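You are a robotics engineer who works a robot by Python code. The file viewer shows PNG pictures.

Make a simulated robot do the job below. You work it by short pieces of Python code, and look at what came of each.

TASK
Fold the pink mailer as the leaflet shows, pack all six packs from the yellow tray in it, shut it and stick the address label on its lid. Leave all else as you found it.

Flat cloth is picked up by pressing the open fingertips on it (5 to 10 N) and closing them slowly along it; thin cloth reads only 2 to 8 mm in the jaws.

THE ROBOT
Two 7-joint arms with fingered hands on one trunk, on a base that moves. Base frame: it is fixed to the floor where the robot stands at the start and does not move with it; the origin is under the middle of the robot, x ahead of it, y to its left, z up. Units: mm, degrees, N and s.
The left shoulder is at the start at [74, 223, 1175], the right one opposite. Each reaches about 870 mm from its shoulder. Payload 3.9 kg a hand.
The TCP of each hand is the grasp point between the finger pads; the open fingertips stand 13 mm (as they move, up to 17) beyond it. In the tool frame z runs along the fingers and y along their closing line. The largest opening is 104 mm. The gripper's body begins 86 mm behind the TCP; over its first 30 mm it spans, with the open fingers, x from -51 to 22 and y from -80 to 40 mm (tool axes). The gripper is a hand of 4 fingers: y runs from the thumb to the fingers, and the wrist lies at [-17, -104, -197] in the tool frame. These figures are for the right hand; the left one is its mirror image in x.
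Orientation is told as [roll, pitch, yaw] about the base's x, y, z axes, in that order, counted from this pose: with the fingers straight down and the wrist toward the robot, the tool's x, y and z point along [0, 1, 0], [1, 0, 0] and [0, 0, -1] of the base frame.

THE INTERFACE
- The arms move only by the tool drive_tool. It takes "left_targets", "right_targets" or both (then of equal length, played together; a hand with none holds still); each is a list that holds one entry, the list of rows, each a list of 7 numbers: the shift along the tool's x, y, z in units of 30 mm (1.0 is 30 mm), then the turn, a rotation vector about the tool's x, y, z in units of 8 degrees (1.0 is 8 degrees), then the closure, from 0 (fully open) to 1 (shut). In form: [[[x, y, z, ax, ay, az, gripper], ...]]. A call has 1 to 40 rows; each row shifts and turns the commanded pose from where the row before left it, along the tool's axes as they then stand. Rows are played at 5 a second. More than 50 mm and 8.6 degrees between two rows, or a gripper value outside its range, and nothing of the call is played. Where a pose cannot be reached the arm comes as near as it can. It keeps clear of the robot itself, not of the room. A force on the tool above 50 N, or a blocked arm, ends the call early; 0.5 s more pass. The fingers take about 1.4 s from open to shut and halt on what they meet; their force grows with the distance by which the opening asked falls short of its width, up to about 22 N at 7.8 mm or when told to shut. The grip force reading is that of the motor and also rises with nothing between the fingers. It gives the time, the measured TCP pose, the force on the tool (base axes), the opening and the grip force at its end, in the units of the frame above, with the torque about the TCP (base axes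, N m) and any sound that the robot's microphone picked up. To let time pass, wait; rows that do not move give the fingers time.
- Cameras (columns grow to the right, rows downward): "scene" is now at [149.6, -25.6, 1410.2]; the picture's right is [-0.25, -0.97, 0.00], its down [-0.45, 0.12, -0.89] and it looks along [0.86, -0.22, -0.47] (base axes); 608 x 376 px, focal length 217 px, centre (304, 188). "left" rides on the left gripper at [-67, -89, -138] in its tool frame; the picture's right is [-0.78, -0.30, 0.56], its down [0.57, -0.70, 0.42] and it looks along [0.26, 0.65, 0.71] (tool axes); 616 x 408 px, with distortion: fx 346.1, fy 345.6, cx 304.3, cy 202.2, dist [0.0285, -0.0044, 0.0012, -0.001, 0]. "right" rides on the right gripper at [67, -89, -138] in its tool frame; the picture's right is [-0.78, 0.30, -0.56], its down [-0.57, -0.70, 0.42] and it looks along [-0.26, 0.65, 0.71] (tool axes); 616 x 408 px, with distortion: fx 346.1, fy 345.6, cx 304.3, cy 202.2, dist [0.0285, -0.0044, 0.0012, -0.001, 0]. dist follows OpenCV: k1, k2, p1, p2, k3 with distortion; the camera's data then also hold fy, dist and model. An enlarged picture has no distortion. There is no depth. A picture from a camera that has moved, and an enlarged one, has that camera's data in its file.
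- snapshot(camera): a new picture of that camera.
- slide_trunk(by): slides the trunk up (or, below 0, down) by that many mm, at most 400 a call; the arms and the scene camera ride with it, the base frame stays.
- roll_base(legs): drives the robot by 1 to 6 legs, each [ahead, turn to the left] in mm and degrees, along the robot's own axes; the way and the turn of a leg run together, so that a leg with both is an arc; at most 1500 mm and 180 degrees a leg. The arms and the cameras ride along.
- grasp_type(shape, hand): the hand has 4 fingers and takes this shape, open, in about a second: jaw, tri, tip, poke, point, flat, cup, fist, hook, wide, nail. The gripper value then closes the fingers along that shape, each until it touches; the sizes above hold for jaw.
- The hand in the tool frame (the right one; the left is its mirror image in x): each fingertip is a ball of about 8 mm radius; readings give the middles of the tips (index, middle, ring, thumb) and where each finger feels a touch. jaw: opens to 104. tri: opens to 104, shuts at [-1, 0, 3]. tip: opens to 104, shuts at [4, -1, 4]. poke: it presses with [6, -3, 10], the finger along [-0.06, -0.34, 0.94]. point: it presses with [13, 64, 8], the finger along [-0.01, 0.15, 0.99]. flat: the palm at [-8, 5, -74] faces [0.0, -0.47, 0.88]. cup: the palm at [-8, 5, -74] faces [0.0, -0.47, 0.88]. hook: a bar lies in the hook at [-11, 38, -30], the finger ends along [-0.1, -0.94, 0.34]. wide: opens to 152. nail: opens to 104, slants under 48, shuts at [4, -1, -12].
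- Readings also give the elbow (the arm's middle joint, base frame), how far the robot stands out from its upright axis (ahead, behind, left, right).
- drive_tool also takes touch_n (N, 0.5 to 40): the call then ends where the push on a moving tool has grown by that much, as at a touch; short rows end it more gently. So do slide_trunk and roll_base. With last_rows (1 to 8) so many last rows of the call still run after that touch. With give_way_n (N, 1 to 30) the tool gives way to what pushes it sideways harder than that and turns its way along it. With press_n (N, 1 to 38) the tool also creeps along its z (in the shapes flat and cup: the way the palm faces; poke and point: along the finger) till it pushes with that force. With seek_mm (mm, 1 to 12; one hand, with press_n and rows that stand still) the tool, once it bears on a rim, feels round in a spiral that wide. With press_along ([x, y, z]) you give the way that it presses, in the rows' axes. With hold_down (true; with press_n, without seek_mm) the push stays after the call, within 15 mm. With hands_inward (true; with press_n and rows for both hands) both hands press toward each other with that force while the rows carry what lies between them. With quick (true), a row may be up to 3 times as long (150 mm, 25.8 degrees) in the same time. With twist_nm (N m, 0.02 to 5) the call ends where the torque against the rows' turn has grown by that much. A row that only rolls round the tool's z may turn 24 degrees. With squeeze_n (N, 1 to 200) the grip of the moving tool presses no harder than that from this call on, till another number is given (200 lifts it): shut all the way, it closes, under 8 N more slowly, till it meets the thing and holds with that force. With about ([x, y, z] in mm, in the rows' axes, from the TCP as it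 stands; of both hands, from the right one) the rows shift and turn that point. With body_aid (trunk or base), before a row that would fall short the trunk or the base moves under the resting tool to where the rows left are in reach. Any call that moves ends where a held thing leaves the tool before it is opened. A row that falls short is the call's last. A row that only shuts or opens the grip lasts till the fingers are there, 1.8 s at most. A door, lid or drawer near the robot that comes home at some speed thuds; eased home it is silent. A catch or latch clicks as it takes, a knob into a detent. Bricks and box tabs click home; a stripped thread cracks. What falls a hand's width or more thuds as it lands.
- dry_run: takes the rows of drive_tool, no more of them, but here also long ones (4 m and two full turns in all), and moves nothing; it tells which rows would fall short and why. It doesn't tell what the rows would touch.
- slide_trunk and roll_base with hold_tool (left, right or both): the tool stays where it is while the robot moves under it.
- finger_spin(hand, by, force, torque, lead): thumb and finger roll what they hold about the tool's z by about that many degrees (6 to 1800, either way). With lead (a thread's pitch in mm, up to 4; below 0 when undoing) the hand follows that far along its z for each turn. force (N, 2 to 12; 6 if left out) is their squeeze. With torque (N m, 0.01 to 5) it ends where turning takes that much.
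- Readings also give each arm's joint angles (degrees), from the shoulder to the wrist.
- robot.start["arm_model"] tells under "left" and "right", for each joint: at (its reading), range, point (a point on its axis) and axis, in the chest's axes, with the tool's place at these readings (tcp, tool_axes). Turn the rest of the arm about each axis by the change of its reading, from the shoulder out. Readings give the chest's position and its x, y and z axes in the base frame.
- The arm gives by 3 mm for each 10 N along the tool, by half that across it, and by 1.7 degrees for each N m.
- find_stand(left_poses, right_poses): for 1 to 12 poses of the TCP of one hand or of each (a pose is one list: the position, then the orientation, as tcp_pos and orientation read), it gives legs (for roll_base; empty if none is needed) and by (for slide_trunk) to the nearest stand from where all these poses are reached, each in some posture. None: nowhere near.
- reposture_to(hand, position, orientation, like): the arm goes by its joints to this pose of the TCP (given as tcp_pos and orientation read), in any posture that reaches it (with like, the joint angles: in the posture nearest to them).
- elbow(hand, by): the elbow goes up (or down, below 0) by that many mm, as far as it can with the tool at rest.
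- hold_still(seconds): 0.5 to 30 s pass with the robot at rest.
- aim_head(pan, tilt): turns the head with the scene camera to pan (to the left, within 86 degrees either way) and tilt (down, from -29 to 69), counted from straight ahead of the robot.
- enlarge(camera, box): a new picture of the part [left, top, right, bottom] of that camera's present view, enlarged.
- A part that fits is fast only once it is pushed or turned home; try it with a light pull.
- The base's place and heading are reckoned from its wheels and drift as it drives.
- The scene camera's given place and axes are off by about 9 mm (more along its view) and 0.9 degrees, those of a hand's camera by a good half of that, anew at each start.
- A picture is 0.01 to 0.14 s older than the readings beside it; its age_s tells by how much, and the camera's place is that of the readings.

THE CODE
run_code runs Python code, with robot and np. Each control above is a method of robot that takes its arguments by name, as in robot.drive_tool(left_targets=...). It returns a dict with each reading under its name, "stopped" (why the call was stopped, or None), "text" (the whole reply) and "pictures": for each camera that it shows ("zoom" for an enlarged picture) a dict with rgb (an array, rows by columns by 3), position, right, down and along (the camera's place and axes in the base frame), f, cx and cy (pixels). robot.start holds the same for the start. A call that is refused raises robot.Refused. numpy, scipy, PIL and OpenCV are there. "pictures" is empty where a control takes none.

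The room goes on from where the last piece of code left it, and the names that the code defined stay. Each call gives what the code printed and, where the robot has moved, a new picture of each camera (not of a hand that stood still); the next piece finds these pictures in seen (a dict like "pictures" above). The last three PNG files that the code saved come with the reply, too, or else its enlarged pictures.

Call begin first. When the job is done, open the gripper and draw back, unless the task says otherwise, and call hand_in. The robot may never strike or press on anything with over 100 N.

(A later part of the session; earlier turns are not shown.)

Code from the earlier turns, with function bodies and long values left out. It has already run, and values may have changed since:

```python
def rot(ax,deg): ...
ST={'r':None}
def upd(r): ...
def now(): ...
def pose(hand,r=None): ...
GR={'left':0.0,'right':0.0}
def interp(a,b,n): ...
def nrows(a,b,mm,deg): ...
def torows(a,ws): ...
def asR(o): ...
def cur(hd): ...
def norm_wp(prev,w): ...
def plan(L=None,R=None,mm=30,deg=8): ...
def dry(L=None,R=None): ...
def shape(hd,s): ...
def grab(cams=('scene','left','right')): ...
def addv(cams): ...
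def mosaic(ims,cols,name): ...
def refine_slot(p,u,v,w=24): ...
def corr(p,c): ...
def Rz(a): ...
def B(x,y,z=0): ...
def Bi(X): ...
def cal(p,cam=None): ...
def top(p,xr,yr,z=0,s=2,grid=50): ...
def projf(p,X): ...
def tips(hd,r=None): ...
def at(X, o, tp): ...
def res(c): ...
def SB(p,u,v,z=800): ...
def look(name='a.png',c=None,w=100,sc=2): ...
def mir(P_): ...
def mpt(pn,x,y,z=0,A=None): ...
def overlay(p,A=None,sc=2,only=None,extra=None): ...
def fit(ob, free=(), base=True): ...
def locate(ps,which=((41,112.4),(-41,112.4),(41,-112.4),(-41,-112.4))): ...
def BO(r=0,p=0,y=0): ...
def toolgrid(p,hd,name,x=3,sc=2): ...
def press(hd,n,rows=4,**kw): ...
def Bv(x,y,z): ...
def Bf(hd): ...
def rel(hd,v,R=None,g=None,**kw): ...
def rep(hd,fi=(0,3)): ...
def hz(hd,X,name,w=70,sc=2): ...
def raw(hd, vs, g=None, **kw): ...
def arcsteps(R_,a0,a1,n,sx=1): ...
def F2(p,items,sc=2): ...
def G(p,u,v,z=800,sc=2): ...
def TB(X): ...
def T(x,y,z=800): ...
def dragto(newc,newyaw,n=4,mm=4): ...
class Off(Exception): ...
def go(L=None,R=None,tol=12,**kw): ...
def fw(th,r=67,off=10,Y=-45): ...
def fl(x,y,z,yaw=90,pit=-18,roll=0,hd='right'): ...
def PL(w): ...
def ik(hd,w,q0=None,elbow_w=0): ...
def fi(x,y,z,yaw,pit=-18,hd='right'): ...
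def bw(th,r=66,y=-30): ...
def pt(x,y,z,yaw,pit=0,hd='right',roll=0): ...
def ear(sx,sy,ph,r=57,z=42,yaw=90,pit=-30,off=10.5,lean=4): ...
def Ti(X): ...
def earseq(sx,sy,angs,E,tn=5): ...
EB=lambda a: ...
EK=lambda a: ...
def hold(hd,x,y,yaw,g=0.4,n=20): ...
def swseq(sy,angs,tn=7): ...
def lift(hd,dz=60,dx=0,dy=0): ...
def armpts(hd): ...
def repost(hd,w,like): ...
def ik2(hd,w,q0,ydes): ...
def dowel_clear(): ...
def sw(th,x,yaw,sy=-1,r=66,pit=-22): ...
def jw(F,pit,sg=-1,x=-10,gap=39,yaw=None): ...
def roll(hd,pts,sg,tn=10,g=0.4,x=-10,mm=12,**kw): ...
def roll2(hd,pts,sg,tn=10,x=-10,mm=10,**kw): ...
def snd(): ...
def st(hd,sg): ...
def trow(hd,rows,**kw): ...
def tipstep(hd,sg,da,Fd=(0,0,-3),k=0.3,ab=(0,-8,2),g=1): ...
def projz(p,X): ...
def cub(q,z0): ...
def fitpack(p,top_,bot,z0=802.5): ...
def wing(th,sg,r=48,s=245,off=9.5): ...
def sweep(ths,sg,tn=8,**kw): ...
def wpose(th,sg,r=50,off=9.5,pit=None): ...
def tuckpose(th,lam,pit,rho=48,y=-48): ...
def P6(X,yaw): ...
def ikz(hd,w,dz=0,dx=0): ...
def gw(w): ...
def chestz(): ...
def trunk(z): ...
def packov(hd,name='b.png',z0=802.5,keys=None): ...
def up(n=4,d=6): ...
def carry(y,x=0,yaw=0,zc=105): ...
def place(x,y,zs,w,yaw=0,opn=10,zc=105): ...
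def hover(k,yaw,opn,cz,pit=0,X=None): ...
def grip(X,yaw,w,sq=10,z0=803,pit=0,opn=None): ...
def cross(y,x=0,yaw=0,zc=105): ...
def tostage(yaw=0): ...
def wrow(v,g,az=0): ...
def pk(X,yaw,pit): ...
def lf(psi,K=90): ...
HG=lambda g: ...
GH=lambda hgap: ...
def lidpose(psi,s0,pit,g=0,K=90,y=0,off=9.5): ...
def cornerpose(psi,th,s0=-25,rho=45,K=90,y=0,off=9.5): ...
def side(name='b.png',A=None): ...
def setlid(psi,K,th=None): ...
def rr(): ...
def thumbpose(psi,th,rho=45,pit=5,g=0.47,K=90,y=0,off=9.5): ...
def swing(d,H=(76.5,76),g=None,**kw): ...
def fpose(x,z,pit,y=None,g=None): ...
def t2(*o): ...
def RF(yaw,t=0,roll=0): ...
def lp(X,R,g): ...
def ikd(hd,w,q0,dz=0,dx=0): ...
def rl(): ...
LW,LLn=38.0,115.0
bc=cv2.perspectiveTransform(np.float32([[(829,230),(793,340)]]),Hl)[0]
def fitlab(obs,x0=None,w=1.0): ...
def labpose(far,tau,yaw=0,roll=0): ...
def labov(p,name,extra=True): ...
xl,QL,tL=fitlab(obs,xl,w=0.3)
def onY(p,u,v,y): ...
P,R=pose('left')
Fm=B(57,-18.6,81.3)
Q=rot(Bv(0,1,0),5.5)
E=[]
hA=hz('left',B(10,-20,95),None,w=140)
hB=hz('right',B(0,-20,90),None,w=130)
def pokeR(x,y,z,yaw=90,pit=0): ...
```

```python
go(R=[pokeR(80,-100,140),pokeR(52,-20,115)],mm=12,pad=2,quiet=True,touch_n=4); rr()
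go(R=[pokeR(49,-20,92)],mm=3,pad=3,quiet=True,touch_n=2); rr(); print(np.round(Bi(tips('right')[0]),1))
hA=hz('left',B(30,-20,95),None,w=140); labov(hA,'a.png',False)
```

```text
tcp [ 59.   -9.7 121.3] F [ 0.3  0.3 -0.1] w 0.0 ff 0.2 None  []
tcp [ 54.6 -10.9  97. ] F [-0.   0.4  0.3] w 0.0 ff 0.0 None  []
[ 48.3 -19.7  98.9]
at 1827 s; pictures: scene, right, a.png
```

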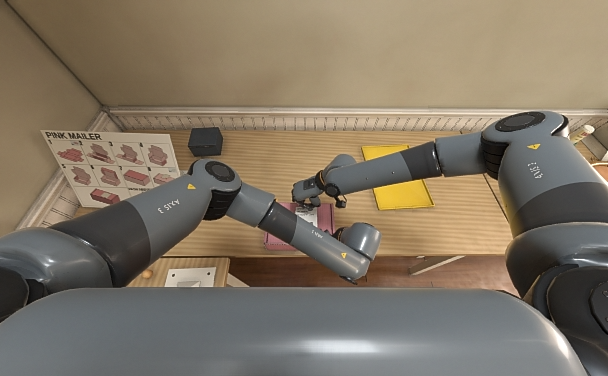

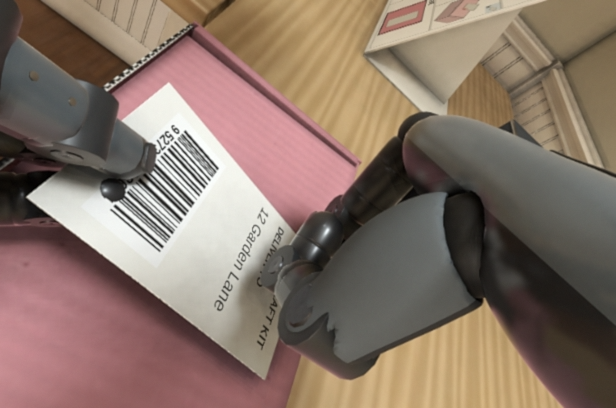

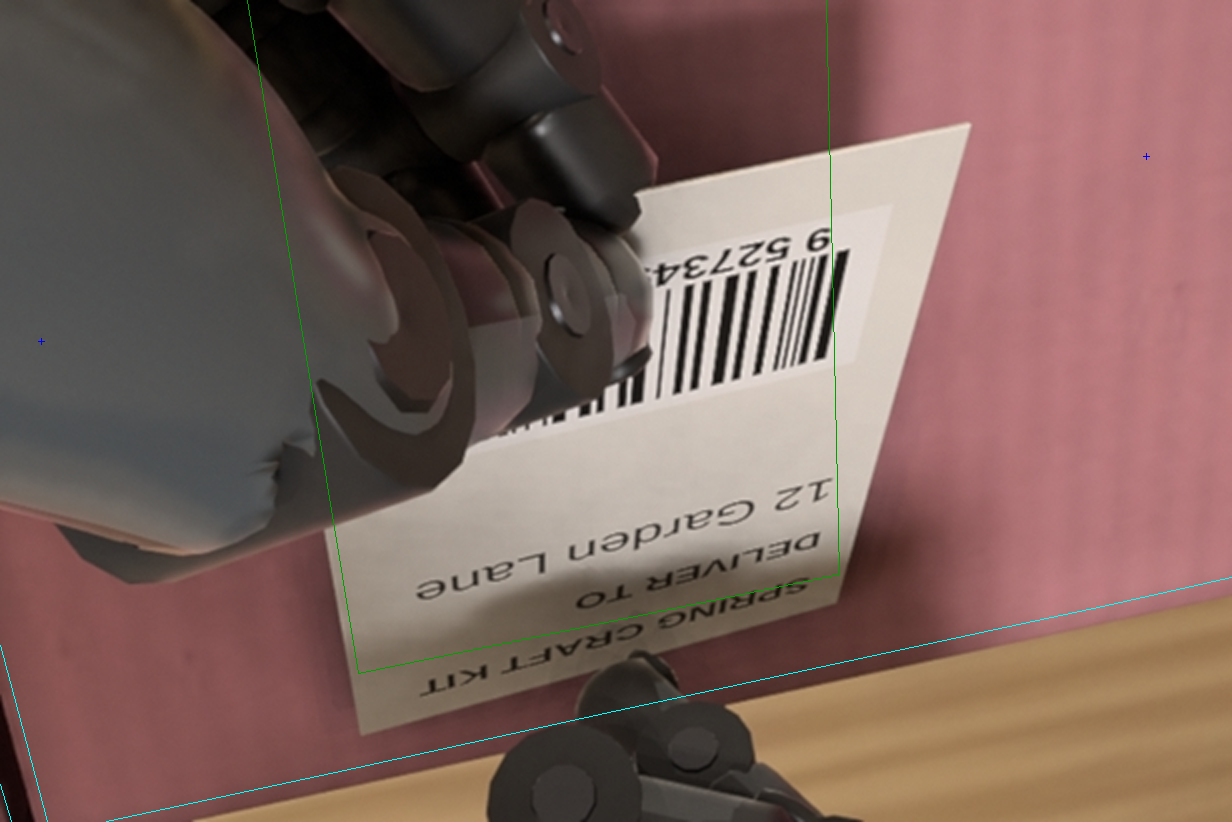

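```python
upd(robot.hold_still(seconds=1)); rl(); print(ST['r']['left_fingertips'])
hA=hz('left',B(30,-20,95),None,w=140); labov(hA,'a.png',False)
hB=cal(grab(('right',))['right']); labov(hB,'b.png',False)
```

```text
tcp [916.  143.4 917.8] F [0.12, 0.45, -0.18] w 0.0 ff 10.3 [[-7.2, 0.0, 2.9], [11.5, 0.3, 3.1], None, [0.0, -0.7, 2.8]]  []
[[-7.1, 5.9, 3.3], [10.9, 5.2, 3.7], [30.5, -4.5, -63.9], [-0.6, -7.3, 2.2]]
at 1828 s; pictures: scene, a.png, b.png
```

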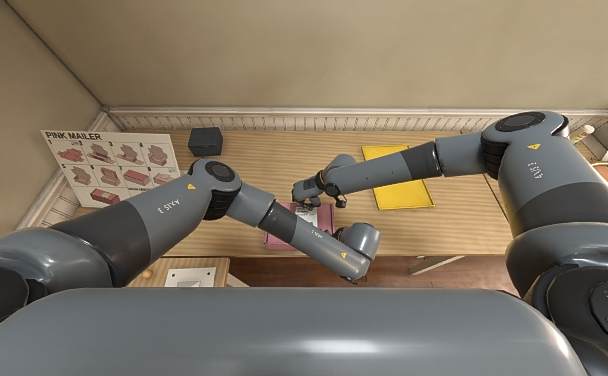

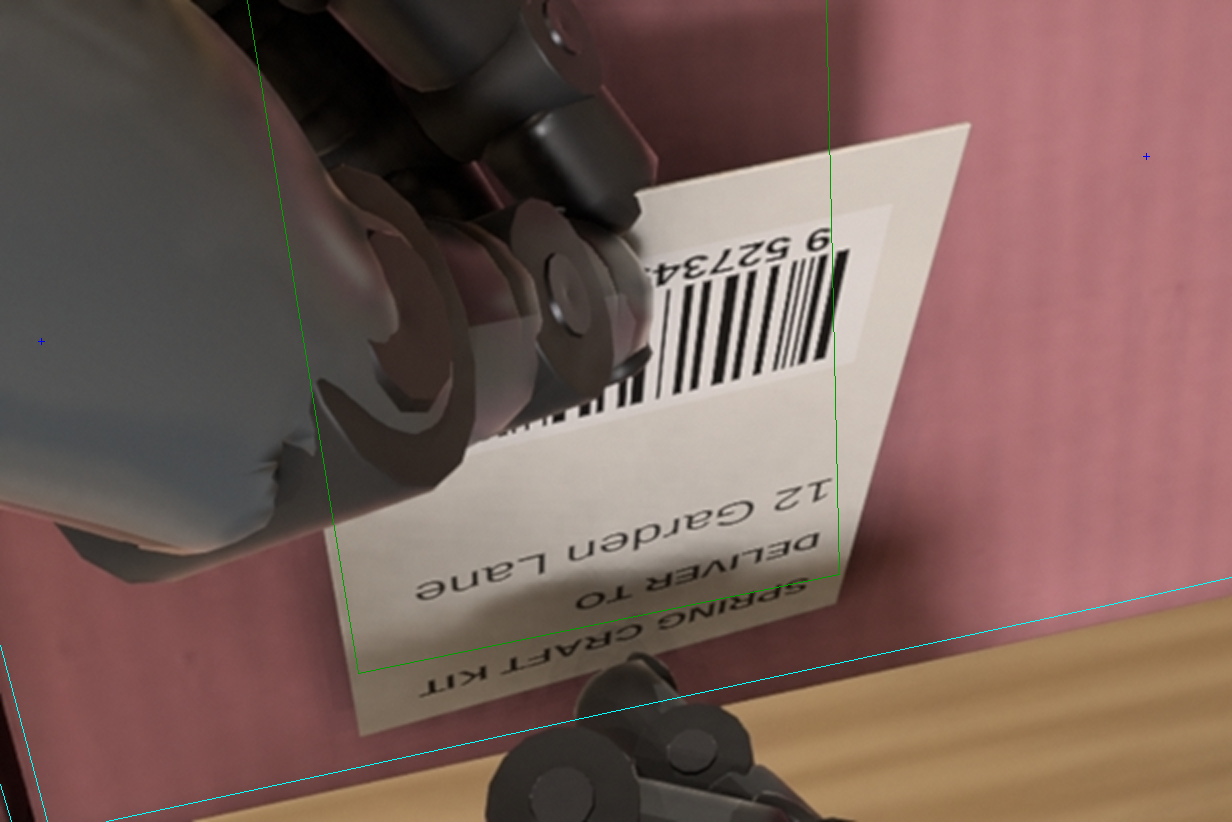

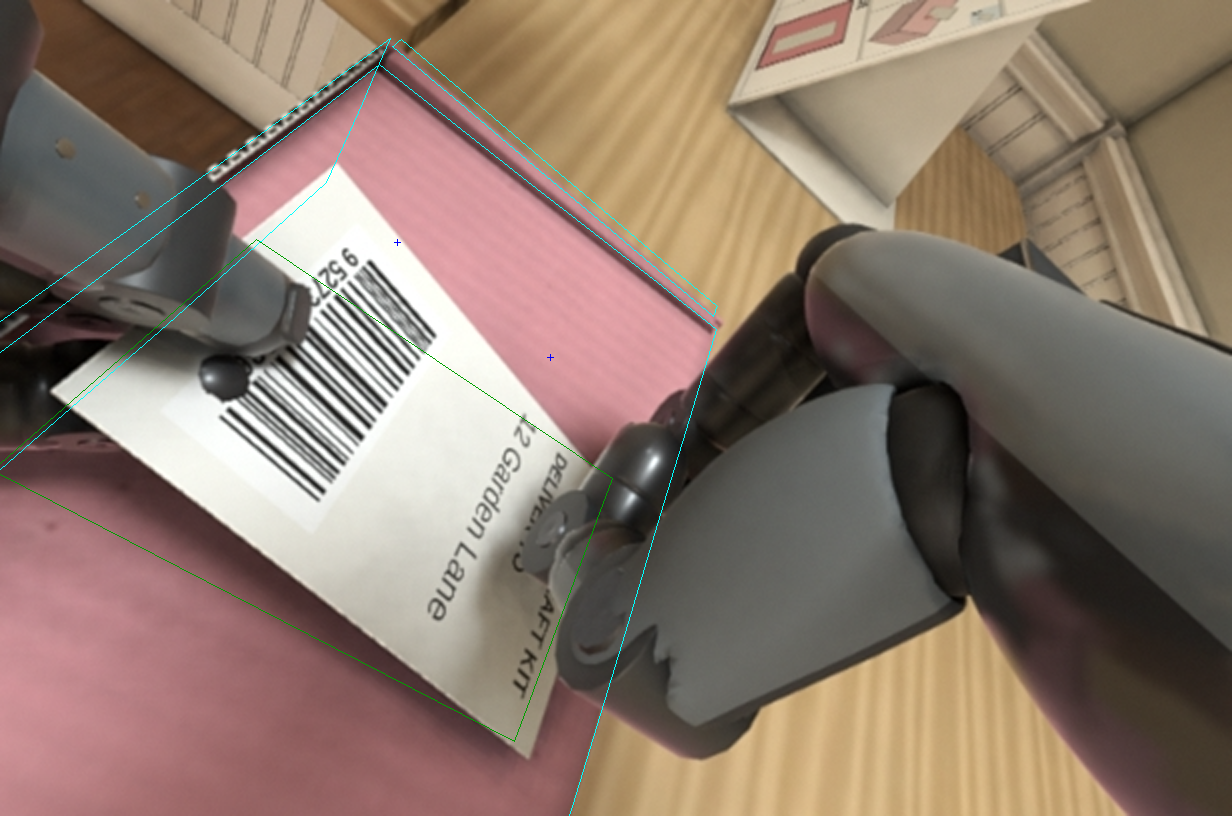

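```python
obs=[(hA,(970,123),(0,LW),1),(hA,(836,602),(LLn,LW),1),(hA,(360,736),(LLn,-LW),1),(hA,(849,250),bc[0],1),(hA,(827,358),bc[1],1),
     (hB,(52,391),(0,-LW),1),(hB,(337,163),(0,LW),1),(hB,(529,758),(LLn,-LW),1),(hB,(372,260),bc[0],1),(hB,(437,335),bc[1],1)]
xl,QL,tL=fitlab(obs,xl,w=0.3)
print(labov(hB,'b.png'))
for nm,o in (('farR',[(hA,360,736),(hB,529,758)]),('nearL',[(hA,970,123),(hB,337,163)])):
    X,e=t2(*o); print(nm,np.round(Bi(X),1),e)
print('hinge by left',Bi(G(hA,200,818,879.5)),Bi(G(hA,1231,601,879.5)),'by right',Bi(G(hB,716,335,879.5)),Bi(G(hB,571,815,879.5)))
```

```text
res [-5.6 -2.  -1.4  3.  -2.2 -4.6 -5.9 -1.9 -2.4 -1.4  3.6 -3.7  4.6 -4.9  5.3 -2.8  4.6 -3.7  6.5 -4.1 -0.1]
pinch in label [ 7.3 -8.3 -0.4] world rpy [-3.1 18.7 -8.5]
[array([-47.8, -56.9, 119.2]), array([-47.2,  19. , 115.3]), array([61.7, 16.3, 78.3]), array([ 61.1, -59.6,  82.2])]
farR [ 59.4 -60.4  84. ] [1.8, 1.8]
nearL [-46.9  19.2 113.6] [2.0, 2.0]
hinge by left [ 78.3 -85.4  77.5] [80.1 87.8 77.5] by right [ 76.3 102.3  77.5] [ 76.1 -66.5  77.5]
at 1828 s; pictures: b.png
```

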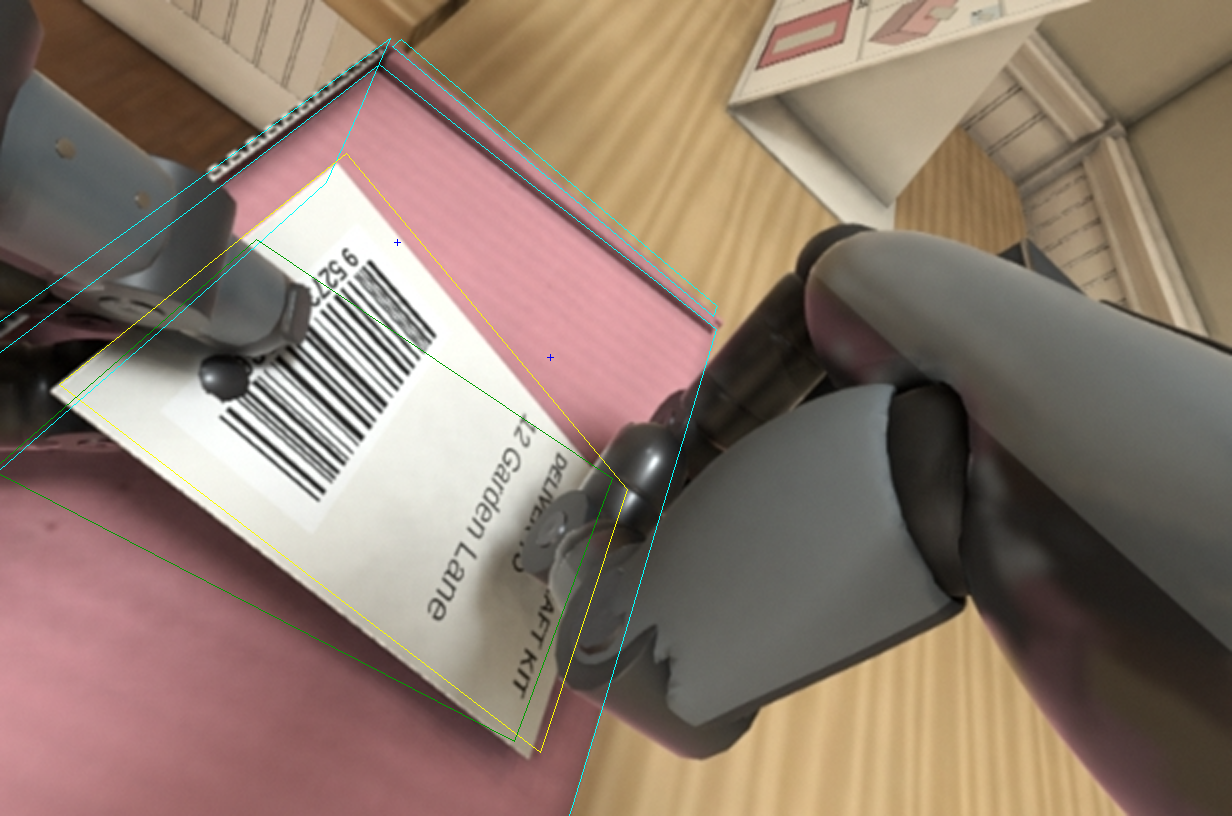

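```python
raw('right',[(0.1,0,-0.8)]*14,touch_n=1.5); rr(); print(np.round(Bi(tips('right')[0]),1))
r=press('right',2.5,rows=6,hold_down=True,press_along=[0,0,1]); rr(); print(np.round(Bi(tips('right')[0]),1)); rl()
hA=hz('left',B(30,-20,95),None,w=140); labov(hA,'a.png',False)
hB=cal(grab(('right',))['right']); labov(hB,'b.png',False)
```

```text
tcp [ 56.9 -12.7  91.5] F [ 2.4 -2.6  6.2] w 0.0 ff 0.1 [[11.3, 3.2, 10.9], None, None, None] stopped in row 13 (right hand): the force on the t []
[ 49.4 -12.2  88.1]
R [1016.   149.5  895.1] [-0.4  0.1 82.8] F [2.5 0.7 3.3] w 0.0 ff 0.0 elb [ 864.1 -164.4 1333.5]
  > left_touch: [[-7.1, 0.0, 1.8], [10.4, 0.6, 4.2], -, [-1.4, -0.4, 3.0]]
  > right_touch: [[11.8, 5.6, 12.6], -, -, -]
tcp [ 56.1 -10.2  93.1] F [ 2.2 -0.8  3.7] w 0.0 ff 0.0 [[11.8, 5.6, 12.6], None, None, None]  []
[49.2 -7.2 89. ]
tcp [915.5 143.5 918. ] F [-1.25, 0.08, 0.23] w 0.0 ff 9.3 [[-7.1, 0.0, 1.8], [10.4, 0.6, 4.2], None, [-1.4, -0.4, 3.0]]  []
at 1833 s; pictures: scene, right, a.png, b.png
```

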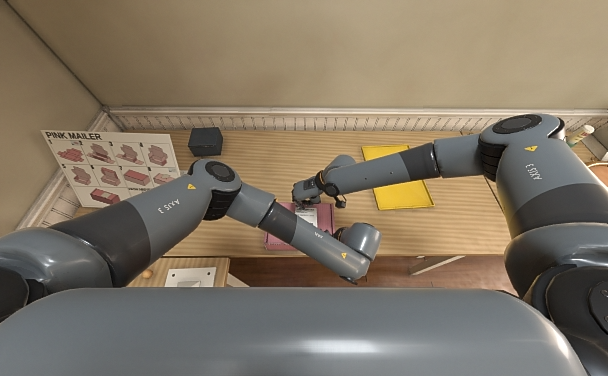

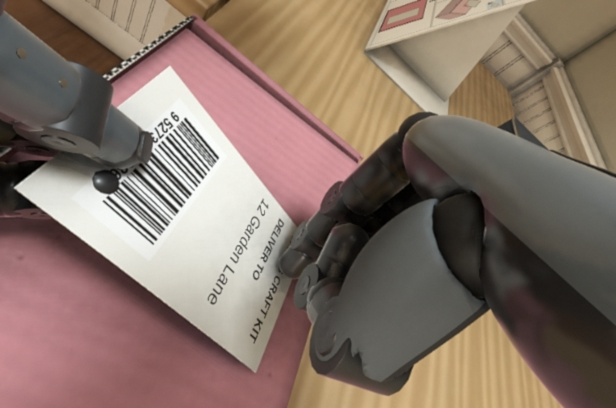

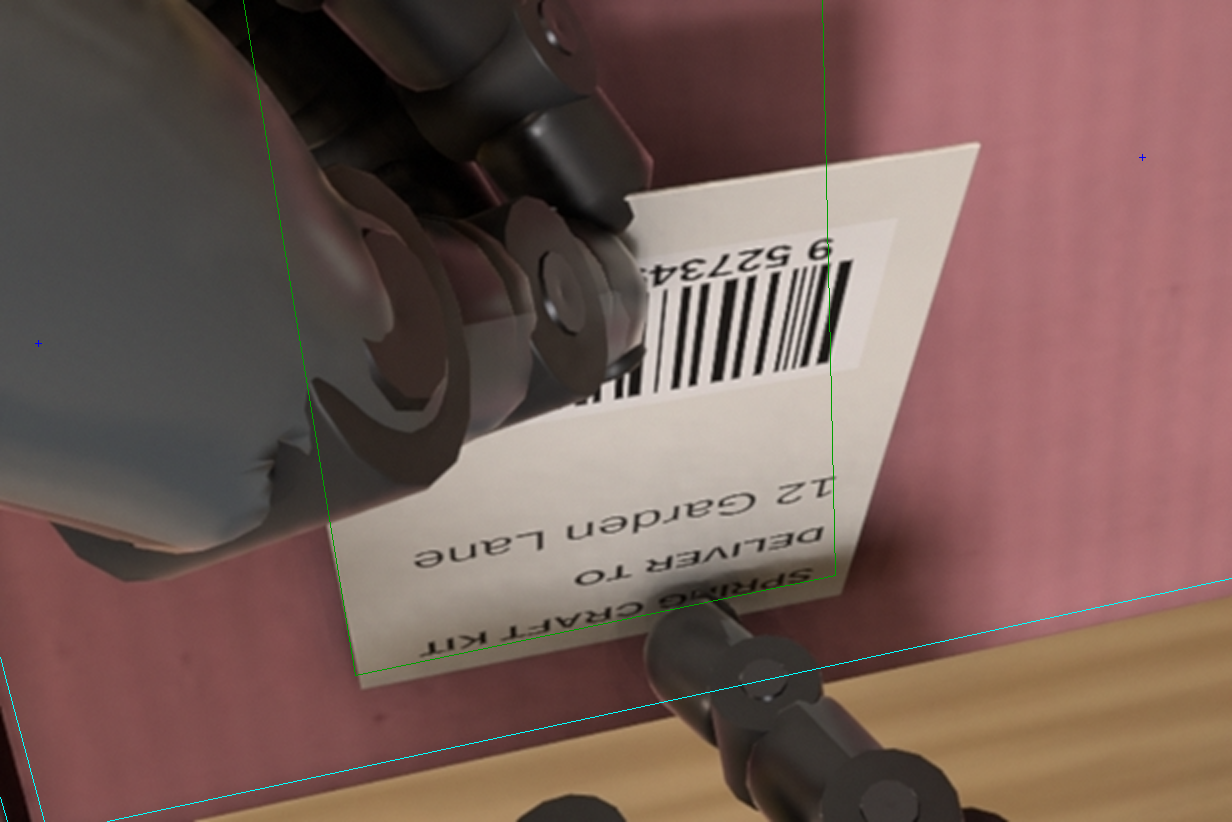

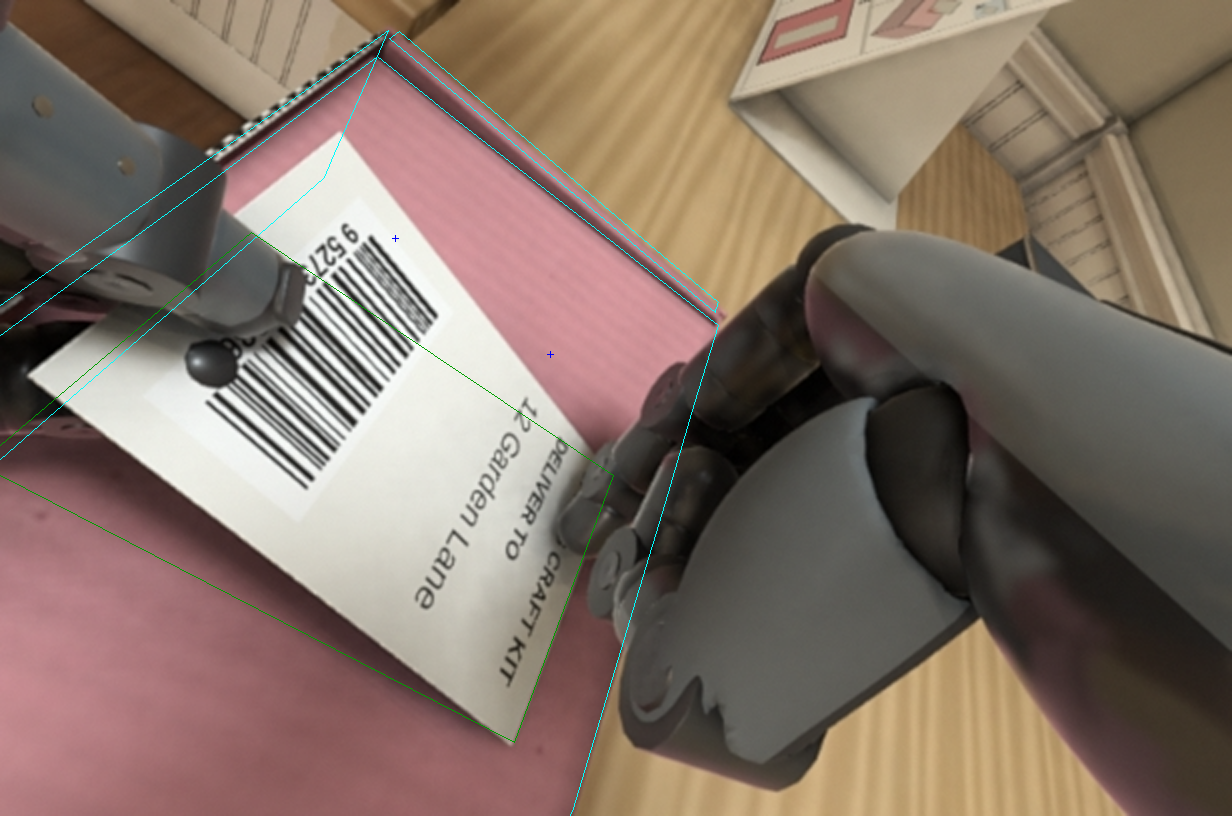

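```python
trow('left',[[0,0,0,0,0,0,g] for g in (0.96,0.92,0.92,0.92,0.92)]); GR['left']=0.92
rl(); rr()
hB=cal(grab(('right',))['right']); labov(hB,'c.png',False)
raw('left',[(-1.9,0,0.6)]*10+[(-3,0,0.5)]*8+[(0,0,0)]*3); rl(); rr()
hA=hz('left',B(0,-20,80),None,w=150); labov(hA,'a.png',False)
hB=cal(grab(('right',))['right']); labov(hB,'b.png',False)
```

```text
tcp [915.8 143.4 917.9] F [-0.44, -0.26, -0.1] w 8.3 ff 0.1 None  []
tcp [ 55.5 -11.3  91.9] F [0.9 0.5 1.7] w 0.0 ff 0.0 [[11.2, 2.1, 10.9], None, None, None]  []
tcp [871.8 147.5 926.5] F [-0.22, 0.32, 0.13] w 9.2 ff 0.0 None  []
tcp [ 55.2 -11.1  86.8] F [0.  0.1 0.7] w 0.0 ff 0.1 [[9.4, 2.4, 12.0], None, None, None]  []
at 1839 s; pictures: scene, right, left, c.png, a.png, b.png
```

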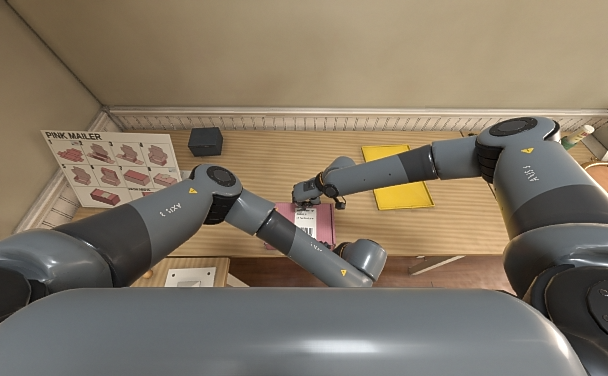

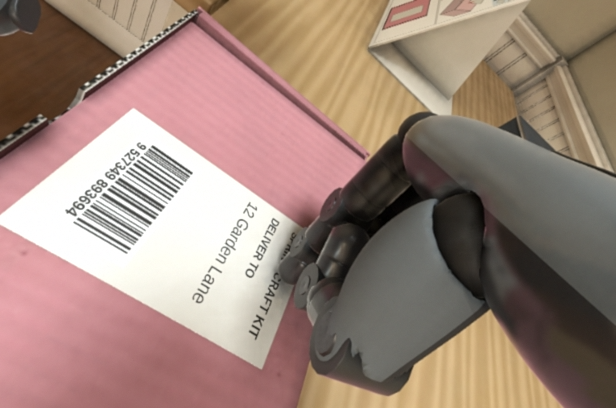

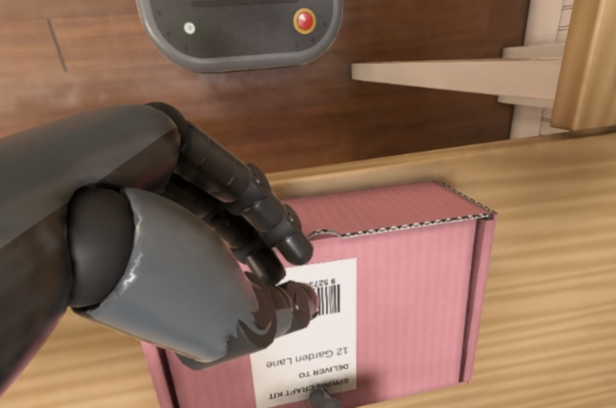

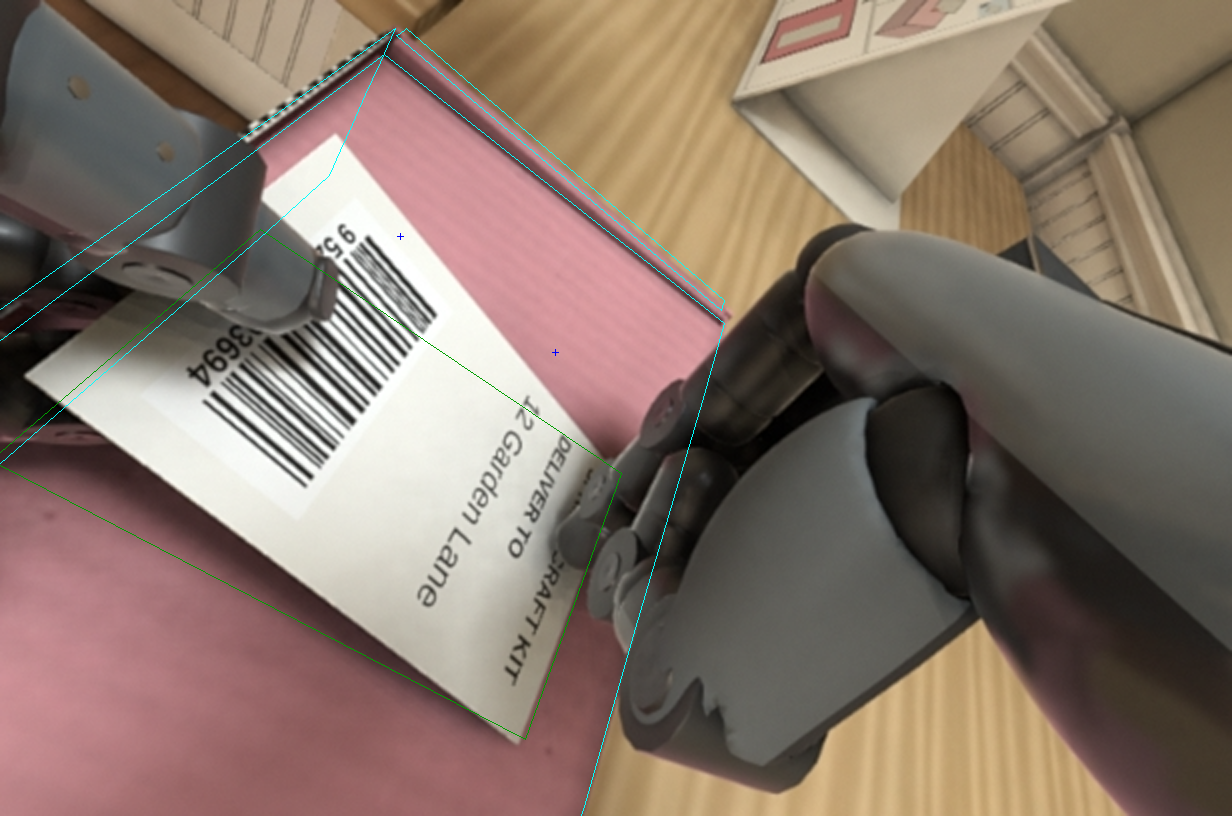

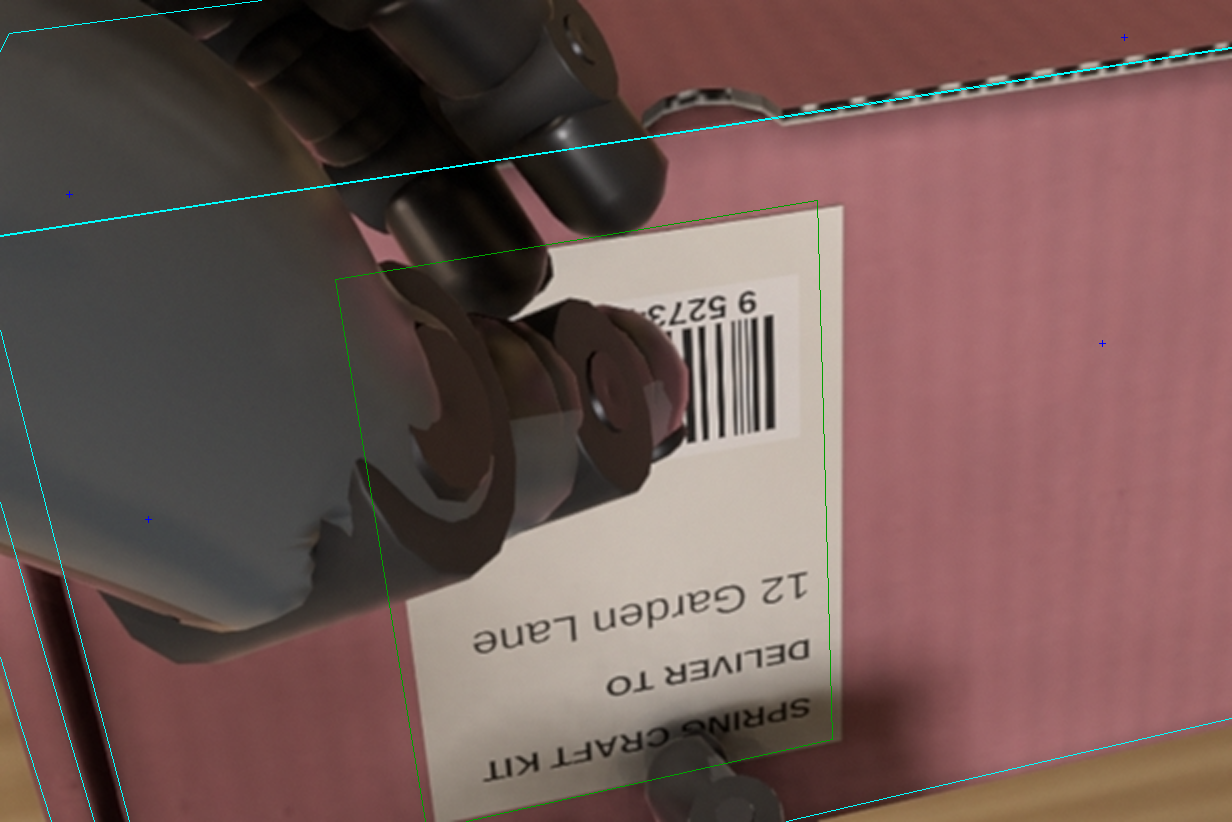

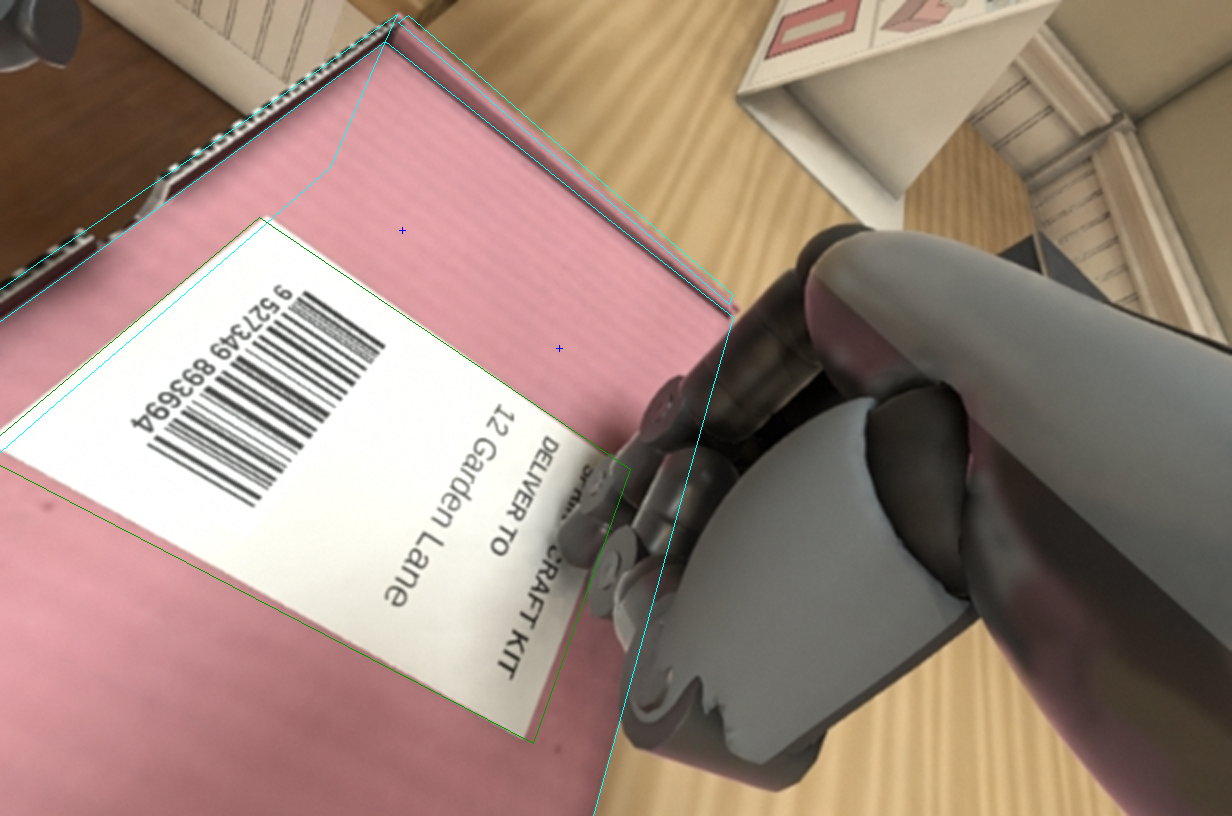

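```python
P,R=pose('left')
path=[(P+Bv(0,15,45),R,0.8),(B(-80,130,190),R,0.8),(B(-10,250,220),Rz(-15)@R,0.8)]
r=dry(L=path)
if 'short' not in r['text']:
    go(L=path,mm=15,deg=5,pad=2,quiet=True,touch_n=8); rl(); print(ST['r']['left_joint angles'],dowel_clear())
    rr()
    press('right',8,rows=8,press_along=[0,0,1]); rr(); print(np.round(Bi(tips('right')[0]),1))
    pb=look(None,B(0,0,60),62); labov(pb,'a.png',False)
```

```text
every row is in reach
left fingertips at the last pose, as now bent (base frame): [[979.0, 426.0, 1012.0], [983.0, 408.0, 1009.0], [945.0, 372.0, 1045.0], [989.0, 417.0, 1033.0]]
tcp [ 982.2  416.6 1023.2] F [0.14, -0.24, 0.0] w 21.4 ff 0.0 None  []
[73.7, 65.0, -127.4, 140.1, 20.0, -80.8, -47.9] [467, 382, 504, 430]
tcp [ 54.1 -10.2  86.7] F [-0.1  0.3  2.5] w 0.0 ff 0.0 [[9.0, 3.9, 10.6], None, None, None]  []
R [1014.   149.6  888.6] [-0.4  0.  82.8] F [ 0.3 -1.3  9.1] w 0.0 ff 0.0 elb [ 860.6 -162.2 1326.3]
  > right_touch: [[9.0, 3.8, 10.6], -, -, -]
tcp [ 54.1 -10.4  86.6] F [-0.   0.5  7.5] w 0.0 ff 0.0 [[9.0, 3.8, 10.6], None, None, None]  []
[47.1 -9.3 83.2]
at 1855 s; pictures: scene, left, a.png
```

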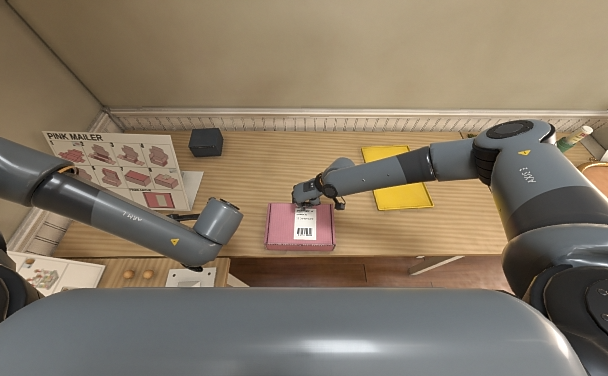

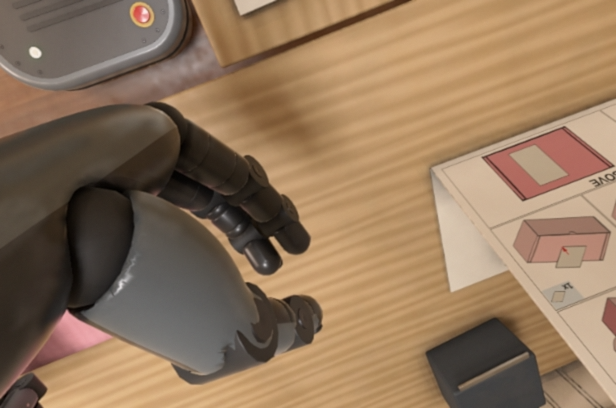

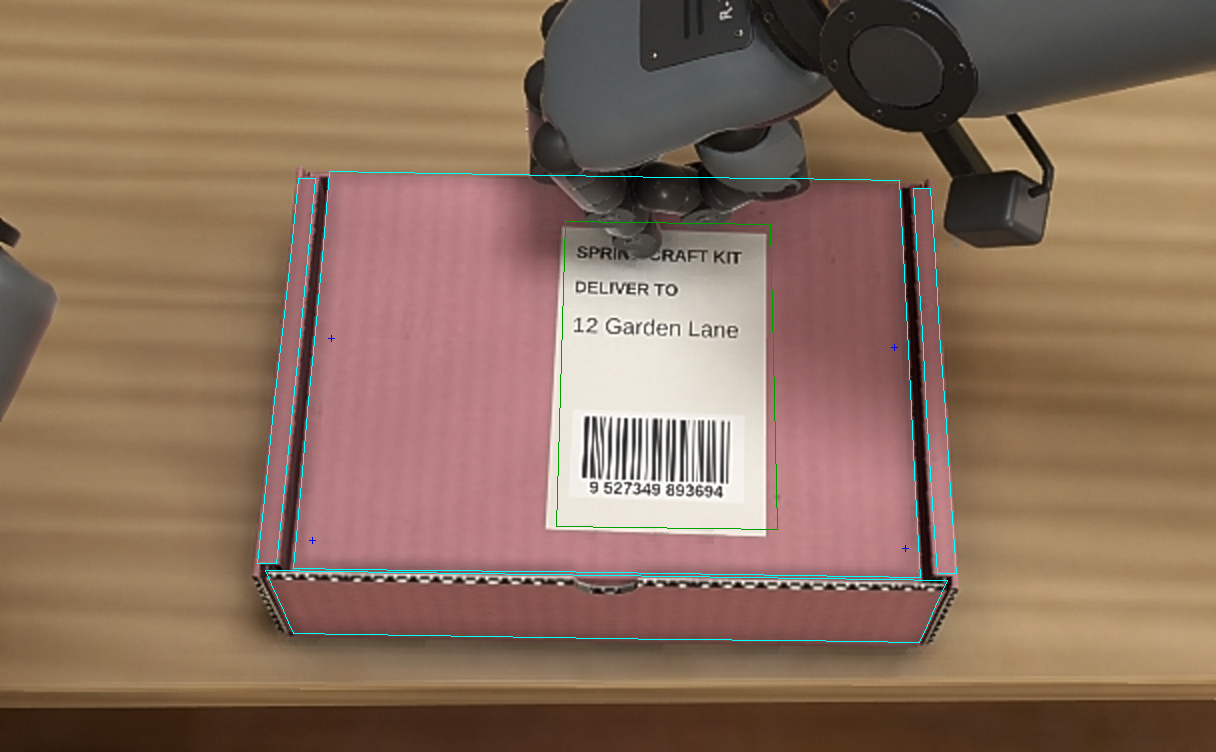

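```python
def dab(x,y,n=8):
    zs=77.5-(76-x)*0.042
    raw('right',[(0,0,3)]*3)
    go(R=[pokeR(x,y,zs+8)],mm=10,quiet=True,pad=1)
    go(R=[pokeR(x,y,zs-3)],mm=1.5,quiet=True,touch_n=2)
    r=upd(robot.drive_tool(right_targets=[[[0,0,0,0,0,0,0]]*7],press_n=n,press_along=[0,0,1]))
    print((x,y),np.round(Bi(tips('right')[0]),1),r.get('right_mean force'),r['stopped'],snd())
for x,y in ((0,-18),(-45,-18),(-47,10),(-47,-45),(-16,-45),(-16,9),(16,9),(16,-46),(47,-47),(47,9),(25,-18),(-23,-18)):
    dab(x,y)
raw('right',[(0,0,4)]*6+[(0,0,0)]*2)
pb=look(None,B(0,0,60),62); labov(pb,'a.png',False)
```

```text
(0, -18) [  2.1 -17.2  82.2] [-0.84, -0.24, 6.91] None []
(-45, -18) [-43.8 -16.3  81. ] [0.42, 0.02, 7.14] None []
(-47, 10) [-45.3  10.2  79. ] [-0.34, -0.69, 6.9] None []
(-47, -45) [-47.6 -44.5  80.3] [-0.5, 0.5, 6.81] None []
(-16, -45) [-14.7 -46.4  82.6] [-0.66, -0.44, 7.51] None []
(-16, 9) [-15.    7.9  83.7] [-0.07, 0.54, 7.33] None []
(16, 9) [15.4  9.3 81.8] [-0.55, 0.28, 7.12] None []
(16, -46) [ 16.3 -47.7  82.9] [-0.57, 0.7, 6.94] None []
(47, -47) [ 46.8 -46.8  82. ] [-0.97, 0.16, 6.93] None []
(47, 9) [47.5  9.4 82.5] [-0.91, 0.4, 6.95] None []
(25, -18) [ 23.7 -17.3  82.2] [-0.44, 0.33, 7.17] None []
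(-23, -18) [-22.  -17.5  82.3] [-0.39, -0.02, 6.89] None []
at 1932 s; pictures: scene, right, a.png
```

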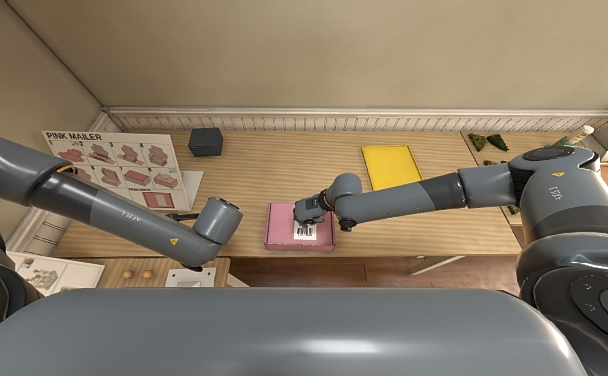

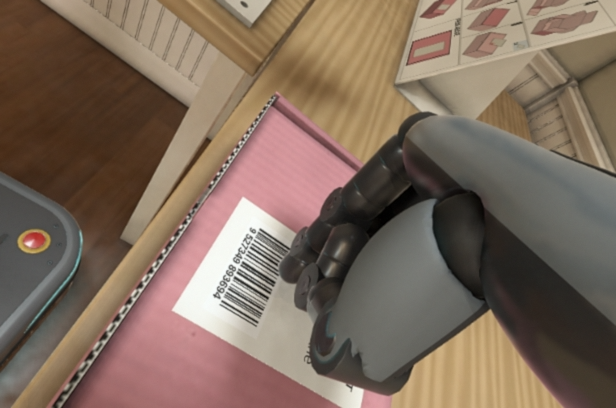

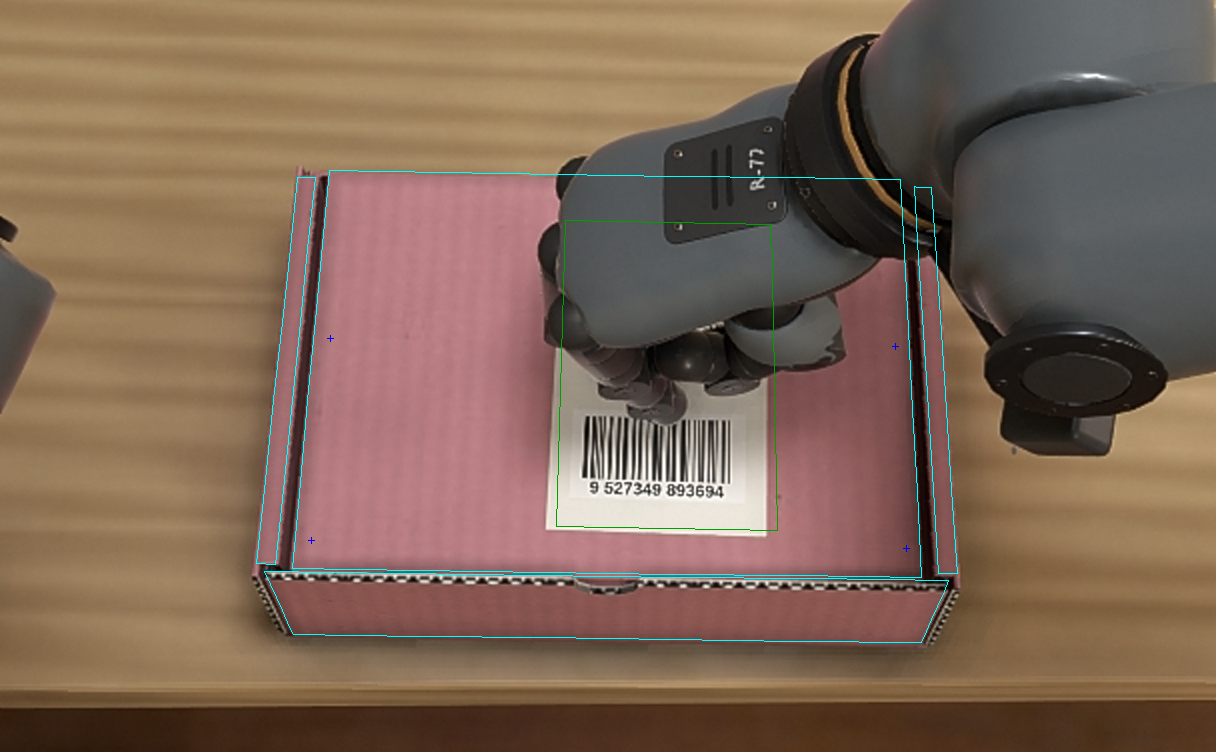

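```python
h0=hz('right',B(-45,-55,75),'b.png',w=60)
go(R=[pokeR(-15,-18,80)],mm=4,quiet=True,pad=1)
go(R=[pokeR(-15,-18,70)],mm=1,quiet=True,touch_n=1.5)
r=upd(robot.drive_tool(right_targets=[[[0,0,0,0,0,0,0]]*6],press_n=2.5,press_along=[0,0,1])); rr()
for i in range(4):
    raw('right',[(0,-0.75,0)]*2+[(0,0,0)]*2,press_n=2.5,press_along=[0,0,1]); rr()
raw('right',[(0,0,4)]*8+[(0,0,0)]*2)
go(R=[pokeR(80,-200,160)],mm=20,quiet=True,pad=2)
pb=look(None,B(0,0,60),62); labov(pb,'a.png',False)
```

```text
tcp [ -8.6 -17.9  84.7] F [-0.1  0.2  2.7] w 0.0 ff 0.1 [[7.7, 3.0, 11.0], None, None, None]  []
tcp [ -7.9 -18.2  85.7] F [0.2 0.9 2.9] w 0.0 ff 0.0 [[8.3, 4.0, 11.3], None, None, None]  []
tcp [ -9.1 -19.3  83.4] F [0.3 1.2 3.2] w 0.0 ff 0.1 [[8.6, 3.9, 11.0], None, None, None]  []
tcp [ -8.7 -20.5  85.5] F [0.  0.5 3.8] w 0.0 ff 0.0 [[7.8, 5.3, 11.2], None, None, None]  []
tcp [ -8.5 -22.9  85.5] F [-0.3  0.6  2.3] w 0.0 ff 0.0 [[8.5, 5.6, 12.1], None, None, None]  []
at 1946 s; pictures: scene, right, b.png, a.png
```

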